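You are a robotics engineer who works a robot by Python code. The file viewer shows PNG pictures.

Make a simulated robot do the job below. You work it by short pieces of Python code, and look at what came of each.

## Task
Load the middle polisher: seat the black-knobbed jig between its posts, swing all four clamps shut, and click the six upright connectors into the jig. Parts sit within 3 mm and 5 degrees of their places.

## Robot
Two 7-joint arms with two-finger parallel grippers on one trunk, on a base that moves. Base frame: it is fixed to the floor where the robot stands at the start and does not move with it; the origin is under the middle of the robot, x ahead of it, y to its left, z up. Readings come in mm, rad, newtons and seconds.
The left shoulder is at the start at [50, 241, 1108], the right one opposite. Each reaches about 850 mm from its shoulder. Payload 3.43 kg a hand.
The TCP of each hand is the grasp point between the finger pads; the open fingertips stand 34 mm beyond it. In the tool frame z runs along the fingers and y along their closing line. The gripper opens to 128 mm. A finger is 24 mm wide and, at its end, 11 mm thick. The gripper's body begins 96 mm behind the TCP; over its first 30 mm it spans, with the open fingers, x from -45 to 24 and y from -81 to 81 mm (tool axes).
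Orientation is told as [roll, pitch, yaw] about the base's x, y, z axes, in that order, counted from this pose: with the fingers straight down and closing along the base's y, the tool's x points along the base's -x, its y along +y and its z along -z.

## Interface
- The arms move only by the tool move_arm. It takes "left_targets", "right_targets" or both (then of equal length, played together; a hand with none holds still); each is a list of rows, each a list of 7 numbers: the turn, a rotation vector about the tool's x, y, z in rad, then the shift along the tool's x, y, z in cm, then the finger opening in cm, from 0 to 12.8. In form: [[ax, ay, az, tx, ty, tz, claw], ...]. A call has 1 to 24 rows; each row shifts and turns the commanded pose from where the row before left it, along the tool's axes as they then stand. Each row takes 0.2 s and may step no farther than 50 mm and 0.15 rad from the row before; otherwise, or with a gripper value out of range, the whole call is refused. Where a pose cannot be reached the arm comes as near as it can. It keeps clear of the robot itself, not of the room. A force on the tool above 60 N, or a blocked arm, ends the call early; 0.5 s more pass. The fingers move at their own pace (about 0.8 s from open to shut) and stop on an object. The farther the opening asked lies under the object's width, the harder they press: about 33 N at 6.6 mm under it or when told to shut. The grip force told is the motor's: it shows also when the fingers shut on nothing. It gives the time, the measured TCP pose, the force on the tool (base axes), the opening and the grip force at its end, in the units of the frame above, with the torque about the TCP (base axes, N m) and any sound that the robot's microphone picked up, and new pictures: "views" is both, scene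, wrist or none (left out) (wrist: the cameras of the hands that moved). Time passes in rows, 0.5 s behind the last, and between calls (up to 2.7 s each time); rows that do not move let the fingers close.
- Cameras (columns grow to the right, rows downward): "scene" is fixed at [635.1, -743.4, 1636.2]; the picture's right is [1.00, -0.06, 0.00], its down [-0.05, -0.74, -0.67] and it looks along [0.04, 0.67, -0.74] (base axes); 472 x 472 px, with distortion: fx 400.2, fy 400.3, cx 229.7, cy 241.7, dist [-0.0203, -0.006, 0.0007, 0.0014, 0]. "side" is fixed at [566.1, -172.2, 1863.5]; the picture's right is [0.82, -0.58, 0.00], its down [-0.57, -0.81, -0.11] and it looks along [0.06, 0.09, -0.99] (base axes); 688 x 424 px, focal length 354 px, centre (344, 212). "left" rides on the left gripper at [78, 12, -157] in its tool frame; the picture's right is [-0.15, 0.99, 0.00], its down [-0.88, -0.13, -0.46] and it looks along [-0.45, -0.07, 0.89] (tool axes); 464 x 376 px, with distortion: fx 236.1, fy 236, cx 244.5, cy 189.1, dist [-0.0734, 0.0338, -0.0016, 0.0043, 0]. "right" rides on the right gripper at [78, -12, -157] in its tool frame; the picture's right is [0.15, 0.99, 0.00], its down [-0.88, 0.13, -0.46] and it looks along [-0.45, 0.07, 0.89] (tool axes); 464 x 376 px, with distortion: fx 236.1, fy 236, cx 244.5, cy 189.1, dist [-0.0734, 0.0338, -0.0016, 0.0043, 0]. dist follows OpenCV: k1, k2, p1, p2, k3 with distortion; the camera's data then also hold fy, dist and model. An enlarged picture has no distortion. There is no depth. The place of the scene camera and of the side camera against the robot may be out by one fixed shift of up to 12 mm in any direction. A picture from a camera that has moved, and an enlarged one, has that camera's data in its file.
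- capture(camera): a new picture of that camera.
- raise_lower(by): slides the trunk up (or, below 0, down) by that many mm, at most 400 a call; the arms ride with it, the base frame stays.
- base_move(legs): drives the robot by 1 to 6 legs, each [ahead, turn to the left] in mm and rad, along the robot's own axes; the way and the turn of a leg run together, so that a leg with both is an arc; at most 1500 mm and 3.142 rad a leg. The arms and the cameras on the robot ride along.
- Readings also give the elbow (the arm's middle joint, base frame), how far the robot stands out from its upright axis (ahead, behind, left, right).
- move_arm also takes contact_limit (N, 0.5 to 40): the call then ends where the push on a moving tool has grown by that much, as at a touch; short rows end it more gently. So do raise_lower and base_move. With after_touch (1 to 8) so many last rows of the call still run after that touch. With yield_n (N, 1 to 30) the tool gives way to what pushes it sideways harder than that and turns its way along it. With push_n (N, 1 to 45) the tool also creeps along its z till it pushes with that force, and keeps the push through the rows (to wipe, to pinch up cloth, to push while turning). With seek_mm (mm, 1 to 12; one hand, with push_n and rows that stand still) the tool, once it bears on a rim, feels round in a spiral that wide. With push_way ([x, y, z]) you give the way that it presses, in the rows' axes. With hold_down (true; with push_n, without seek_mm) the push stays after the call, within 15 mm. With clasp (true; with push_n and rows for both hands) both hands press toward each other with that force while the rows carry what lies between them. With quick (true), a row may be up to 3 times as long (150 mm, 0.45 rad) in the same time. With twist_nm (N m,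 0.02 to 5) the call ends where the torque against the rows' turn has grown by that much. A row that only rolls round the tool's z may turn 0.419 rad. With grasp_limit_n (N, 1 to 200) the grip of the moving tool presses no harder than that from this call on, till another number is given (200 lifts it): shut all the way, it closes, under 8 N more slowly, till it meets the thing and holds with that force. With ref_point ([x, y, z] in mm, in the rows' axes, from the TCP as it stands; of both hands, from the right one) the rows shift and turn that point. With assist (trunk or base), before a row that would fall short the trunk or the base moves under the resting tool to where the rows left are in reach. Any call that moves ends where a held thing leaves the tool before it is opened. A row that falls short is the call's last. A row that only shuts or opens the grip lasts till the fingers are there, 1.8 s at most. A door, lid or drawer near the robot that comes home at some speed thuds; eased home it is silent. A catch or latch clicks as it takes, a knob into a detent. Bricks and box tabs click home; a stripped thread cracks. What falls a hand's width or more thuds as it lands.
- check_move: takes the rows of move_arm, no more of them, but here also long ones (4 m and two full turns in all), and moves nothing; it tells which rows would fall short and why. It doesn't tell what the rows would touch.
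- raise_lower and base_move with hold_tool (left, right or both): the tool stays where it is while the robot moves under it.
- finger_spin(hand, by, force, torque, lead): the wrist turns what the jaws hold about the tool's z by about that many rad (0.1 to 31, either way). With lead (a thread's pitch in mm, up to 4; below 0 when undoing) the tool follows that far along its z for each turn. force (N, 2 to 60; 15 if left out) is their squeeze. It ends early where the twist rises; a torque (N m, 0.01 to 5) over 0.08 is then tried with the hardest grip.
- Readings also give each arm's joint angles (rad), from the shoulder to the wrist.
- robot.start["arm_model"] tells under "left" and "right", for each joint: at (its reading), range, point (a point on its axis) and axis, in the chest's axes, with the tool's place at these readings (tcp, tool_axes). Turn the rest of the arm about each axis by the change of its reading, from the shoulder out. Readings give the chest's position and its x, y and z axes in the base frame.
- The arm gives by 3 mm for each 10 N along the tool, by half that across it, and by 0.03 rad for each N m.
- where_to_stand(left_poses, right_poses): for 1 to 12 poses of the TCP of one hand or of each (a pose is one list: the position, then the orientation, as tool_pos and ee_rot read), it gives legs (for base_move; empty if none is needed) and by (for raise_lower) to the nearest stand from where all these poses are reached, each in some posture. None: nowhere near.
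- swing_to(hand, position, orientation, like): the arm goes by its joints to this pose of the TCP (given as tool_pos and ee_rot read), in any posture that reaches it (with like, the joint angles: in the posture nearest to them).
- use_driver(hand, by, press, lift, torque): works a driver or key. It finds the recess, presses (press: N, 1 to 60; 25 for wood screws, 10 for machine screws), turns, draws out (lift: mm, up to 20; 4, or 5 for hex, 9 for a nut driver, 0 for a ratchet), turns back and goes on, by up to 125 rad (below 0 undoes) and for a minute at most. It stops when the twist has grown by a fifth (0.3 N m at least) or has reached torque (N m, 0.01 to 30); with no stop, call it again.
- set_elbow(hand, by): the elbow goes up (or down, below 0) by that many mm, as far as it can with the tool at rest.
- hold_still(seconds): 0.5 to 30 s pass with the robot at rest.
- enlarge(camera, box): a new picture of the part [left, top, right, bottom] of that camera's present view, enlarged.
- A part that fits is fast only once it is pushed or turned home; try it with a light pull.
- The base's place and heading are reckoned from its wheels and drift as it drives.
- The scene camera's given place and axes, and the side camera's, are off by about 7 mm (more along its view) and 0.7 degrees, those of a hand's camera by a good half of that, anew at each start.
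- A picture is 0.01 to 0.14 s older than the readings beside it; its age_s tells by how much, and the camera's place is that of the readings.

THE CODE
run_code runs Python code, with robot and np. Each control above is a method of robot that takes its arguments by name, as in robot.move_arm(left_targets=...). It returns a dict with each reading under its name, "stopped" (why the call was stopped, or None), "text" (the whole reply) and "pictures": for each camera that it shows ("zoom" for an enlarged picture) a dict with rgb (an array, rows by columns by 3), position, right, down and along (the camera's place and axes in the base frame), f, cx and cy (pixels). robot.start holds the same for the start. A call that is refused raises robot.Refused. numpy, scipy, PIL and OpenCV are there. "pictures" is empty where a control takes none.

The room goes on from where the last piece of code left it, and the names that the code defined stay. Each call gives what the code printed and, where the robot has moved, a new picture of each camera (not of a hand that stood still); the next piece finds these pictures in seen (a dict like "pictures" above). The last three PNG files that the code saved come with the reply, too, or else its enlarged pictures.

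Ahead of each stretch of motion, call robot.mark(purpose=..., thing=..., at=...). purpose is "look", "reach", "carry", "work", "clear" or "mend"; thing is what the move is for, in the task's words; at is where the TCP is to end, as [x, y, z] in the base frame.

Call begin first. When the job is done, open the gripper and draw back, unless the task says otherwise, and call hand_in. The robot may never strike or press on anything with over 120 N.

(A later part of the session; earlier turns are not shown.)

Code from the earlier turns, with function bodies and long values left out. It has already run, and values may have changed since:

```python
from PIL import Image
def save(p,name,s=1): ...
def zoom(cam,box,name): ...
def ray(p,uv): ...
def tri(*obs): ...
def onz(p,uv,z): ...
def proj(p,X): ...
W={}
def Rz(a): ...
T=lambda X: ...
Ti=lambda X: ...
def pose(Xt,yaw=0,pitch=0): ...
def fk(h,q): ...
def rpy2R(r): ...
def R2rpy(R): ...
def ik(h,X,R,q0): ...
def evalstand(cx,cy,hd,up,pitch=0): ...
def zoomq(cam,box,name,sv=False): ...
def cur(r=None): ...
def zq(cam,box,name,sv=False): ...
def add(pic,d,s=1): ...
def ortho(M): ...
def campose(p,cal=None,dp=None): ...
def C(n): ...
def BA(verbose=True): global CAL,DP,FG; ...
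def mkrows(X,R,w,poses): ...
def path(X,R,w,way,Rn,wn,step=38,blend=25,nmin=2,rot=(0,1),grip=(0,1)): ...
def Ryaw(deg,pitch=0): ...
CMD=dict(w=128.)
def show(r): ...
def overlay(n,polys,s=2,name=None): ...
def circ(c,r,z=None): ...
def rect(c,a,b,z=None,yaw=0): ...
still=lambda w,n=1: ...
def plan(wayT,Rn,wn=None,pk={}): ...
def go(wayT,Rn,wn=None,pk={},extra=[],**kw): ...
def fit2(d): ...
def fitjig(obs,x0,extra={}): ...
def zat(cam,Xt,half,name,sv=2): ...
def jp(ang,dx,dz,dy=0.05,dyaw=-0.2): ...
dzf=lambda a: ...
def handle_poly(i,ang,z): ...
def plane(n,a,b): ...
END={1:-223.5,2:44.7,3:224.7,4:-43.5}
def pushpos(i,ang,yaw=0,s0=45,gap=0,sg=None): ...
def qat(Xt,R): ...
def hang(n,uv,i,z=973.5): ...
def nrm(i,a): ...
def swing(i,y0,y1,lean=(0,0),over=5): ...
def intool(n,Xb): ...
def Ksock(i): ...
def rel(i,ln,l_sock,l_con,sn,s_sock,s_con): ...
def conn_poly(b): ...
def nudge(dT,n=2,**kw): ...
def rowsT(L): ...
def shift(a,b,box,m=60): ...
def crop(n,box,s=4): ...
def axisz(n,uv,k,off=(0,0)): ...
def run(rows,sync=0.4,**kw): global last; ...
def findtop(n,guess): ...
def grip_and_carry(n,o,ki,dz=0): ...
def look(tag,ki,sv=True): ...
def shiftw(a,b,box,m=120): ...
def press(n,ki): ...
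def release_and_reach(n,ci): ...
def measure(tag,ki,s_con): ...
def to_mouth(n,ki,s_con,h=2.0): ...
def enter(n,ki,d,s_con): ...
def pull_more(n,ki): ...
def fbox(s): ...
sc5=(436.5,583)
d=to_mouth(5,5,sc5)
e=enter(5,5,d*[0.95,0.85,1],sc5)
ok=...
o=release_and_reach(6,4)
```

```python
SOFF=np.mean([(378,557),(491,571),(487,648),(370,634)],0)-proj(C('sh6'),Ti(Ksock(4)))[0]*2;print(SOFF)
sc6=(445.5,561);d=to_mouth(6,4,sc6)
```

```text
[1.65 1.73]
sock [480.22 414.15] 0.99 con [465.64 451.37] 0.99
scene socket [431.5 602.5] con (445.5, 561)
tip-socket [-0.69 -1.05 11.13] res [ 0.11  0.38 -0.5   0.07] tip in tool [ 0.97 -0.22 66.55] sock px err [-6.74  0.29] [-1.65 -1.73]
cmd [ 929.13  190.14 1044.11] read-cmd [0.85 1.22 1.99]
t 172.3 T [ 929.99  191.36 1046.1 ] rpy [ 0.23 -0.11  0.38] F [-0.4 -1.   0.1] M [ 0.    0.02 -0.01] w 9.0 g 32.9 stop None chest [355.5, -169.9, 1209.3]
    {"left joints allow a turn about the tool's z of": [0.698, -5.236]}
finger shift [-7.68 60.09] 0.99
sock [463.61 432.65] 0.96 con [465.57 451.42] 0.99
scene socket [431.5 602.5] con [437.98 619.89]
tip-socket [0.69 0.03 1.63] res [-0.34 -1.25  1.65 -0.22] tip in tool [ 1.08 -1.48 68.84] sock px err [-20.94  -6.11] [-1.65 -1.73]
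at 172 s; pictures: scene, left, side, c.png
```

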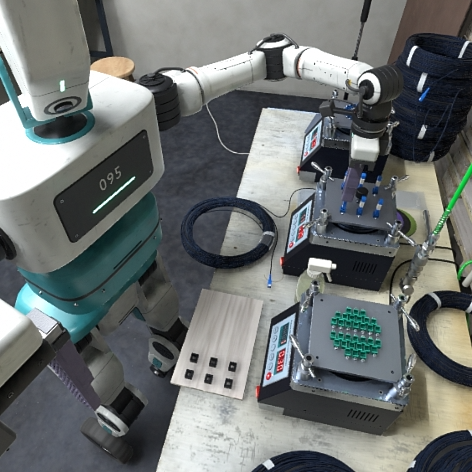

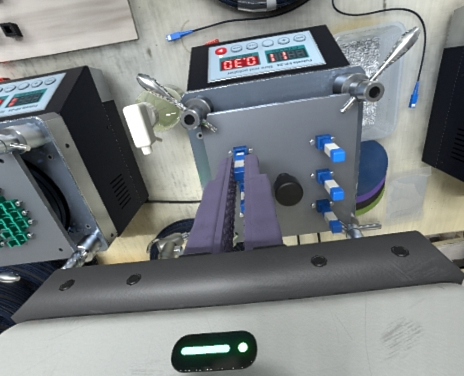

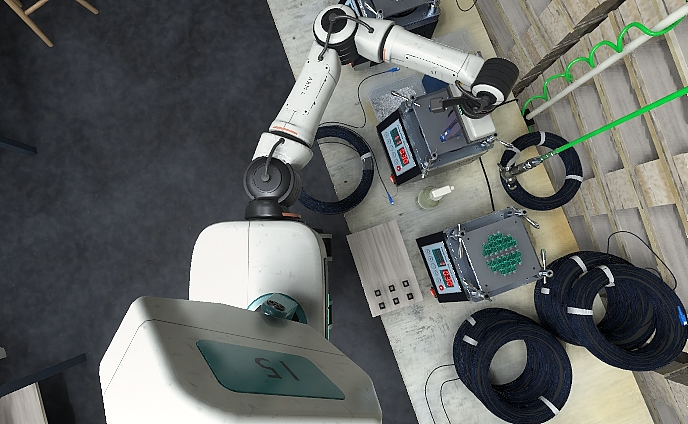

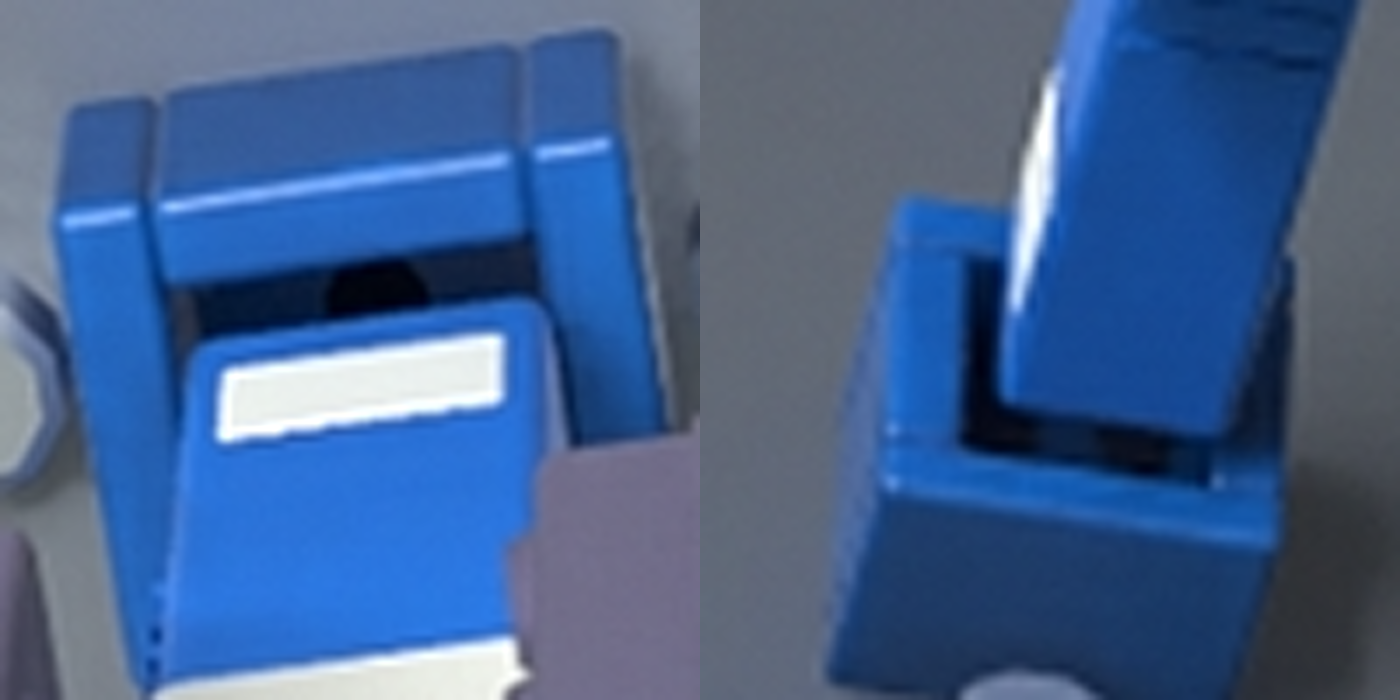

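```python
e=enter(6,4,d*[1.0,0.85,1],sc6);ok=False
if e[2]<-0.4 and np.abs(e[:2]).max()<0.45: ok=press(6,4)
if ok: print('holds',pull_more(6,4))
```

```text
cmd [ 928.78  190.6  1040.08] read-cmd [ 0.03 -0.86  1.62]
t 174.2 T [ 928.81  189.75 1041.7 ] rpy [ 0.23 -0.11  0.38] F [-0.4 -0.  -0.5] M [-0.05 -0.03  0.  ] w 9.0 g 33.3 stop stopped in row 5 (left hand): the force on the tool changed by as much as was asked; the commanded pose now lies on the row's line, as far along as the tool got chest [355.5, -169.9, 1209.3]
    {"left joints allow a turn about the tool's z of": [0.698, -5.236], 'stopped in row 5 (left hand)': "the force on the tool changed by as much as was asked; the commanded pose now lies on the row's line, as far along as the tool got"}
finger shift [-18.52  80.87] 0.97
sock [466.38 449.73] 0.93 con [465.49 451.54] 0.99
scene socket [431.5 602.5] con [427.35 640.25]
tip-socket [ 0.19 -0.18 -1.38] res [-0.34 -1.23  1.62 -0.24] tip in tool [ 0.39 -0.08 67.46] sock px err [-3.17  4.56] [-1.65 -1.73]
cmd [ 928.81  189.75 1041.7 ] read-cmd [ 0.05 -0.51 -7.3 ]
t 176.5 T [ 928.86  189.24 1034.4 ] rpy [ 0.4  -0.63  0.56] F [-1.5  2.4 29.1] M [ 0.18  0.06 -0.01] w 9.0 g 32.9 stop None chest [352.9, -170.5, 1211.1]
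    {'left_mean force': [-0.76, 2.07, 21.19], "left joints allow a turn about the tool's z of": [0.698, -5.236], 'heard': 'snap'}
cmd [ 928.86  189.24 1051.83] read-cmd [ -0.68   0.52 -16.73]
t 177.8 T [ 928.18  189.76 1035.1 ] rpy [ 0.06 -0.06  0.56] F [-1.1 -1.3 -9.2] M [-0.05 -0.01  0.01] w 9.0 g 33.0 stop None chest [355.7, -170.1, 1210.0]
    {'left_mean force': [-0.38, -1.1, -7.77], "left joints allow a turn about the tool's z of": [0.698, -5.236]}
moved in pull (array([-0.71, -0.99]), 0.98) (array([ 5.76, -3.67]), 0.99)
moved (array([-0.71, -0.99]), 0.98)
holds True
at 178 s; pictures: scene, left, side, lq6.png, sq6.png, dq6.png
```

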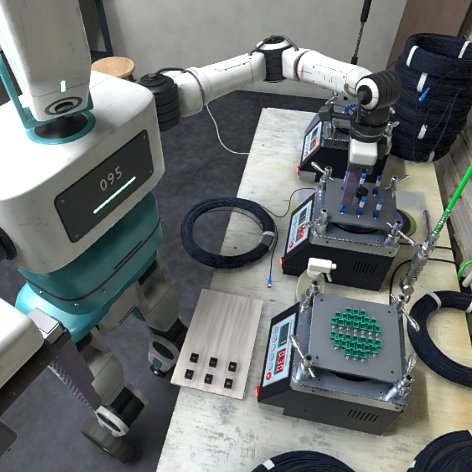

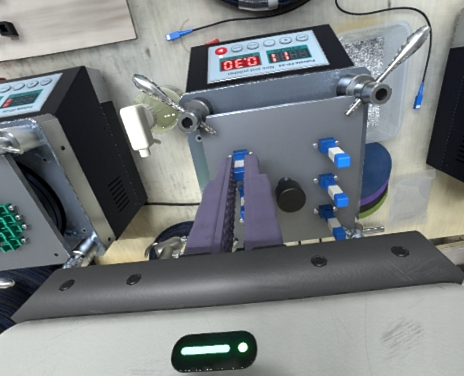

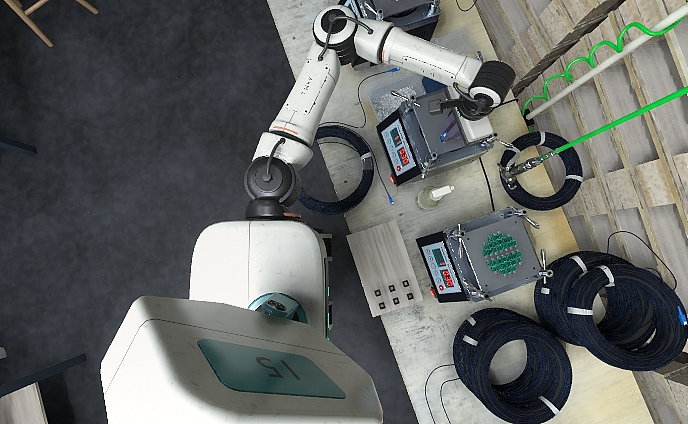

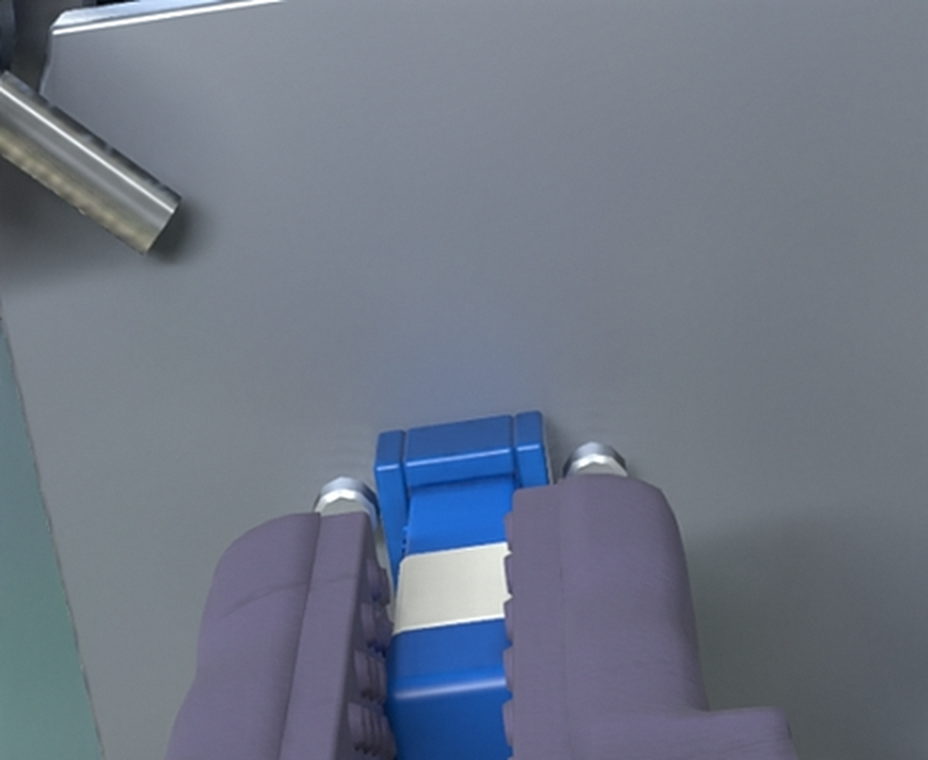

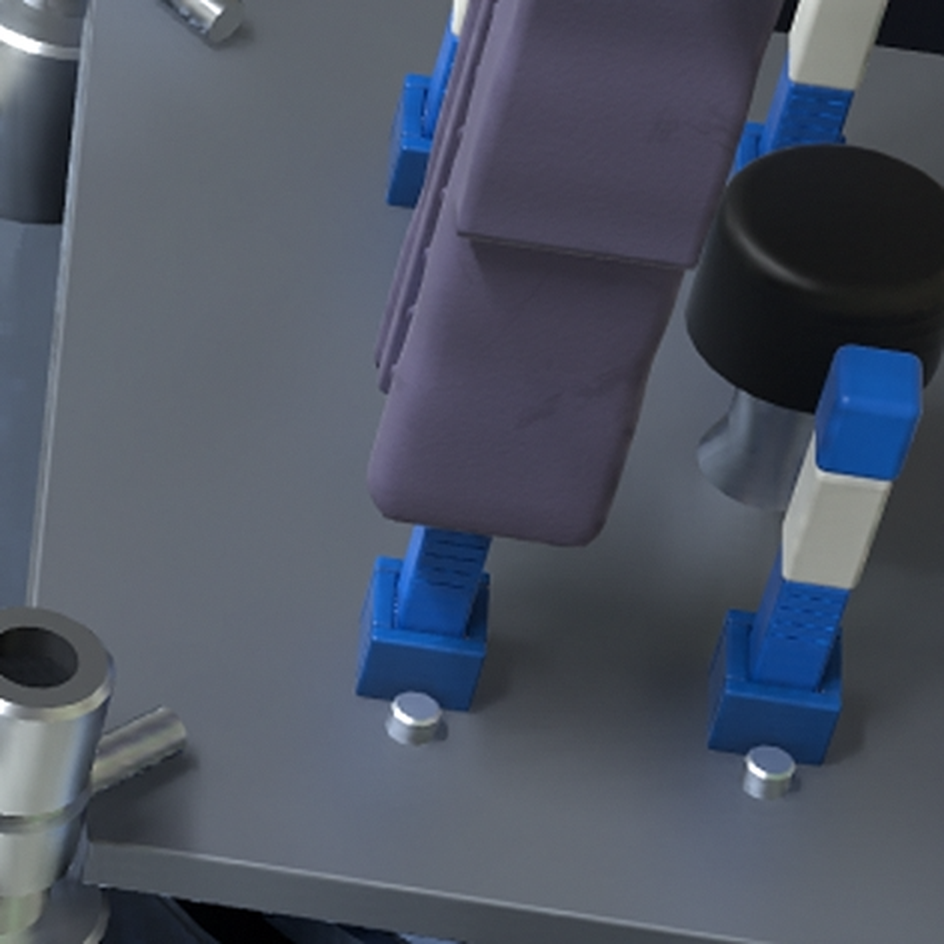

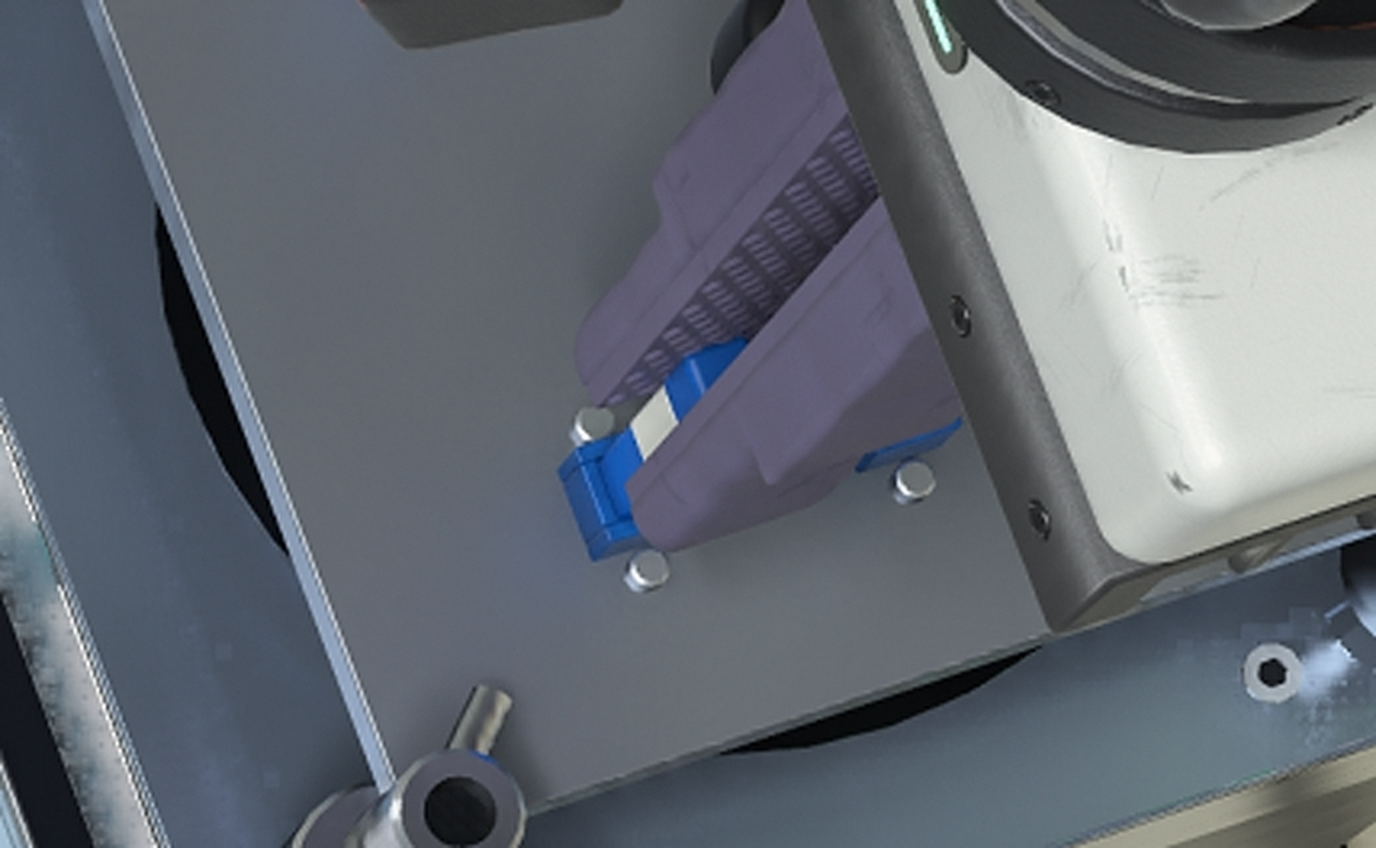

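```python
end=[765,290,1115]
robot.mark(purpose="clear",thing="connector 6",at=[float(v) for v in Ti(end)])
run(still(22,1),sync=1);c=T(CMD['X'])
rows=plan([c+[0,0,65],end],Ryaw(0),80,dict(step=36,blend=13,grip=(0.35,0.9)));t=robot.check_move(left_targets=rows)['text'];print(t)
if 'every row' in t: run(rows)
_=zq('scene',[295,140,425,270],'sF',2)
_=zq('side',[385,60,515,190],'dF',2)
```

```text
cmd [ 928.18  189.76 1035.1 ] read-cmd [ 0.03 -0.1   0.3 ]
t 179.4 T [ 928.2   189.67 1035.4 ] rpy [ 0.06 -0.17  0.56] F [0.3 0.3 0.1] M [-0.01  0.01  0.  ] w 22.0 g 0.1 stop None chest [355.6, -172.0, 1209.7]
    {'left_mean force': [0.12, -0.09, -0.62], "left joints allow a turn about the tool's z of": [0.698, -5.236]}
every row is in reach
cmd [ 765.  290. 1115.] read-cmd [2.07 0.88 3.4 ]
t 181.7 T [ 767.07  290.88 1118.4 ] rpy [0.23 0.   0.21] F [-0.5  0.6  0.5] M [-0.02 -0.01  0.02] w 80.6 g 0.0 stop None chest [355.7, -172.1, 1209.7]
    {"left joints allow a turn about the tool's z of": [0.524, -5.411]}
at 182 s; pictures: scene, left, side, sF.png, dF.png
```

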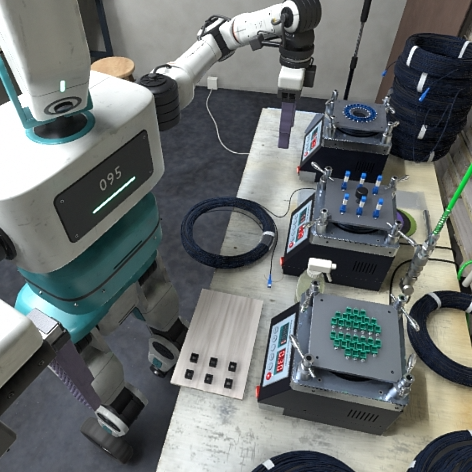

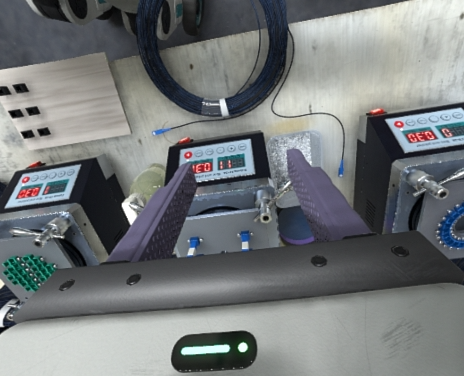

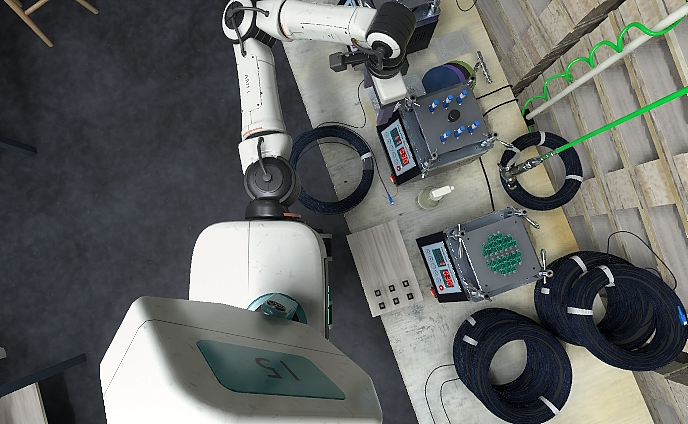

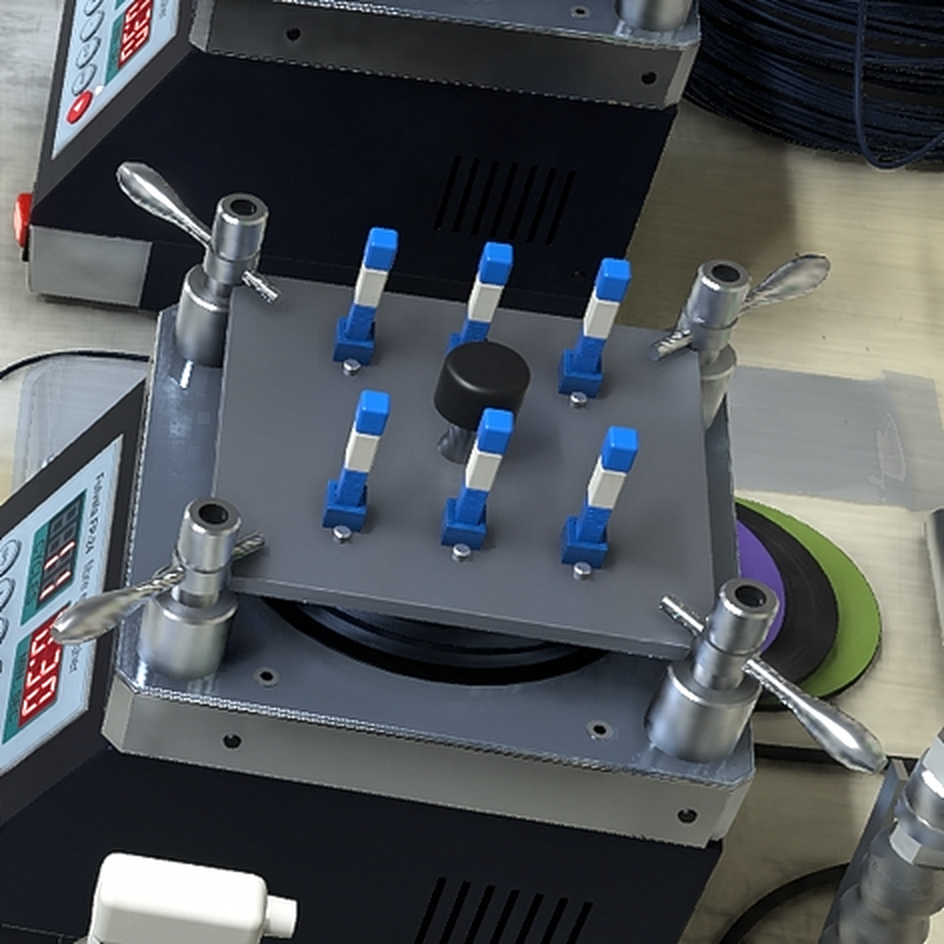

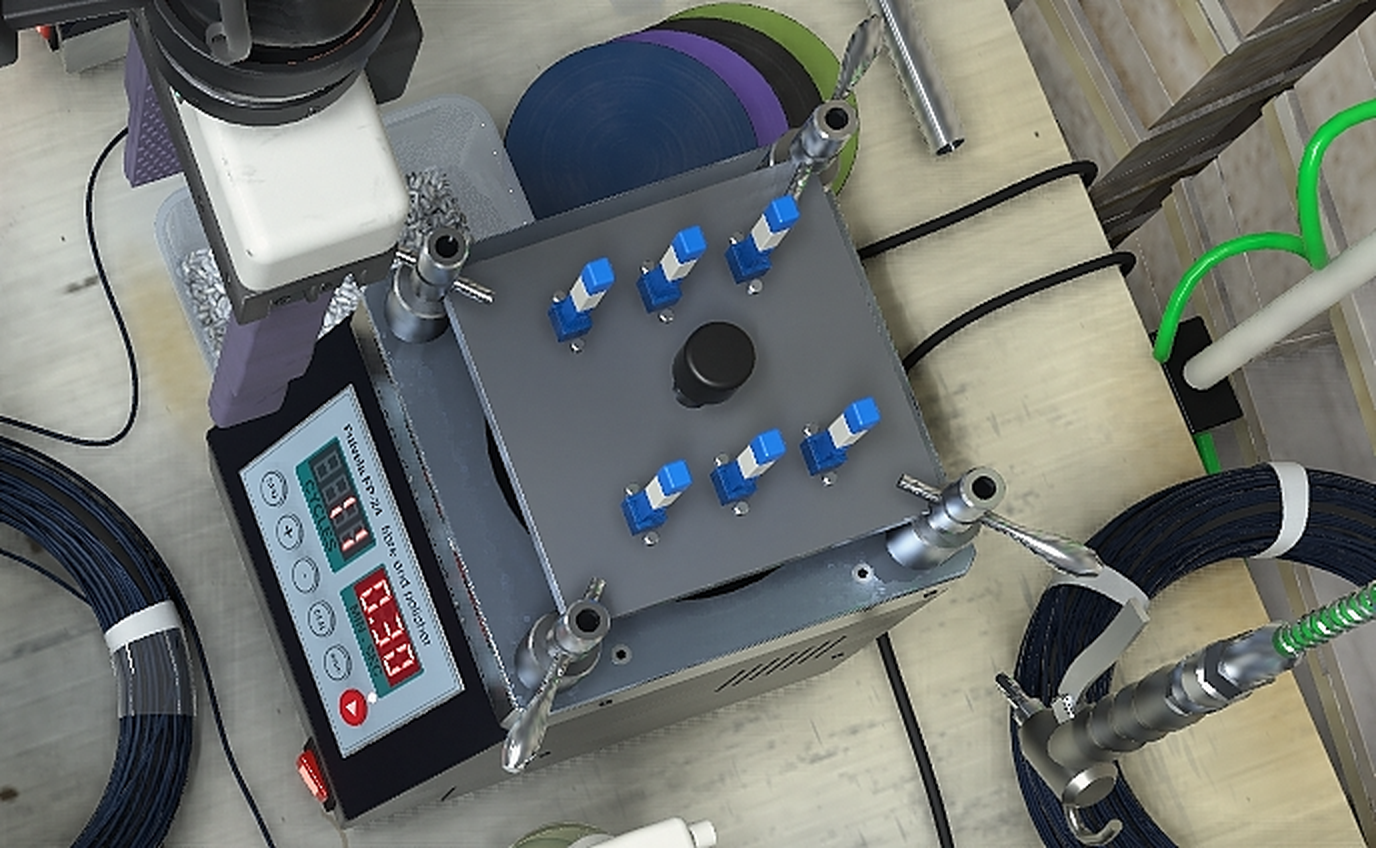

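```python
S_={1:(383,236),2:(497,251),3:(616,267),4:(374,400),5:(497,418),6:(623,436)};D_={1:(600,270),2:(692,238),3:(786,207),4:(677,473),5:(771,442),6:(866,410)}
for i in S_:
    X,e=tri((C('sF'),np.array(S_[i])/2),(C('dF'),np.array(D_[i])/2));print(i,T(X)-Ksock(i),e)
print('clamps',hang('sF',(123,170),1),hang('sF',(825,261),2),hang('dF',(511,769),3),hang('sF',(880,763),4),'diagonals',END)
X,e=tri((C('sF'),(487/2,368/2)),(C('dF'),(722/2,355/2)));print('knob - post centre',T(X)-T(np.mean([W['P%d'%i] for i in range(1,5)],0)))
a=np.array(robot.start['pictures']['scene']['rgb']);b=np.array(seen['scene']['rgb'])
Image.fromarray(np.hstack([a[:,150:],b[:,150:]])).resize((1288,944)).save('cmp.png')
```

```text
1 [-0.01 -0.03 41.03] [0.1, 0.1]
2 [-0.62  0.64 40.97] [0.1, 0.1]
3 [-0.3   0.73 41.07] [0.1, 0.1]
4 [-0.33  0.08 41.14] [0.0, 0.0]
5 [-0.5   0.05 41.17] [0.0, 0.0]
6 [-0.17  0.23 41.24] [0.0, 0.0]
clamps (np.float64(137.6), np.float64(57.5)) (np.float64(45.3), np.float64(59.8)) (np.float64(-134.1), np.float64(59.7)) (np.float64(-44.6), np.float64(59.2)) diagonals {1: -223.5, 2: 44.7, 3: 224.7, 4: -43.5}
knob - post centre [0.65 0.88 8.35]
at 182 s; pictures: cmp.png
```

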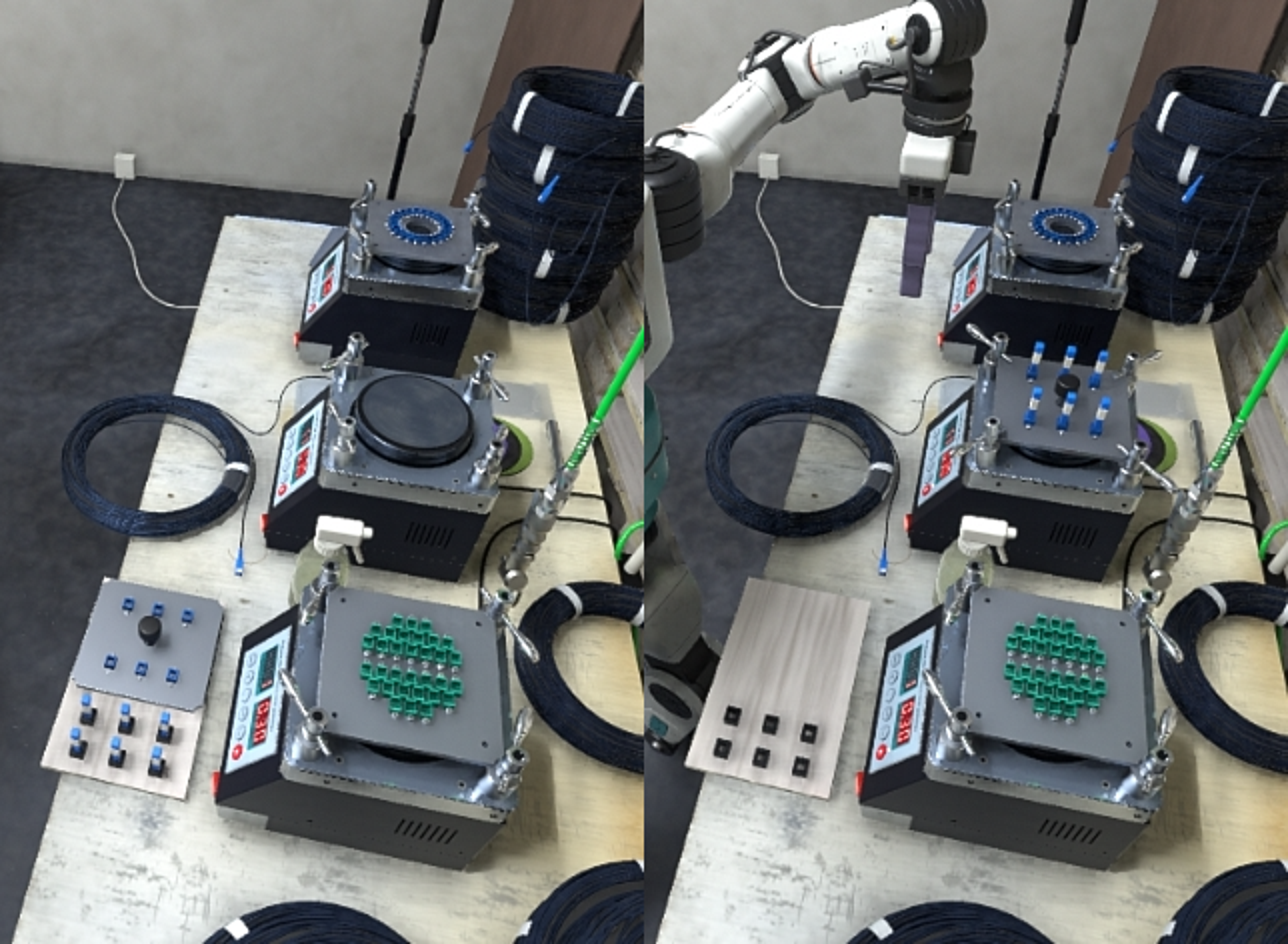

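Request:
hand_in()

```text
Handed in.
```

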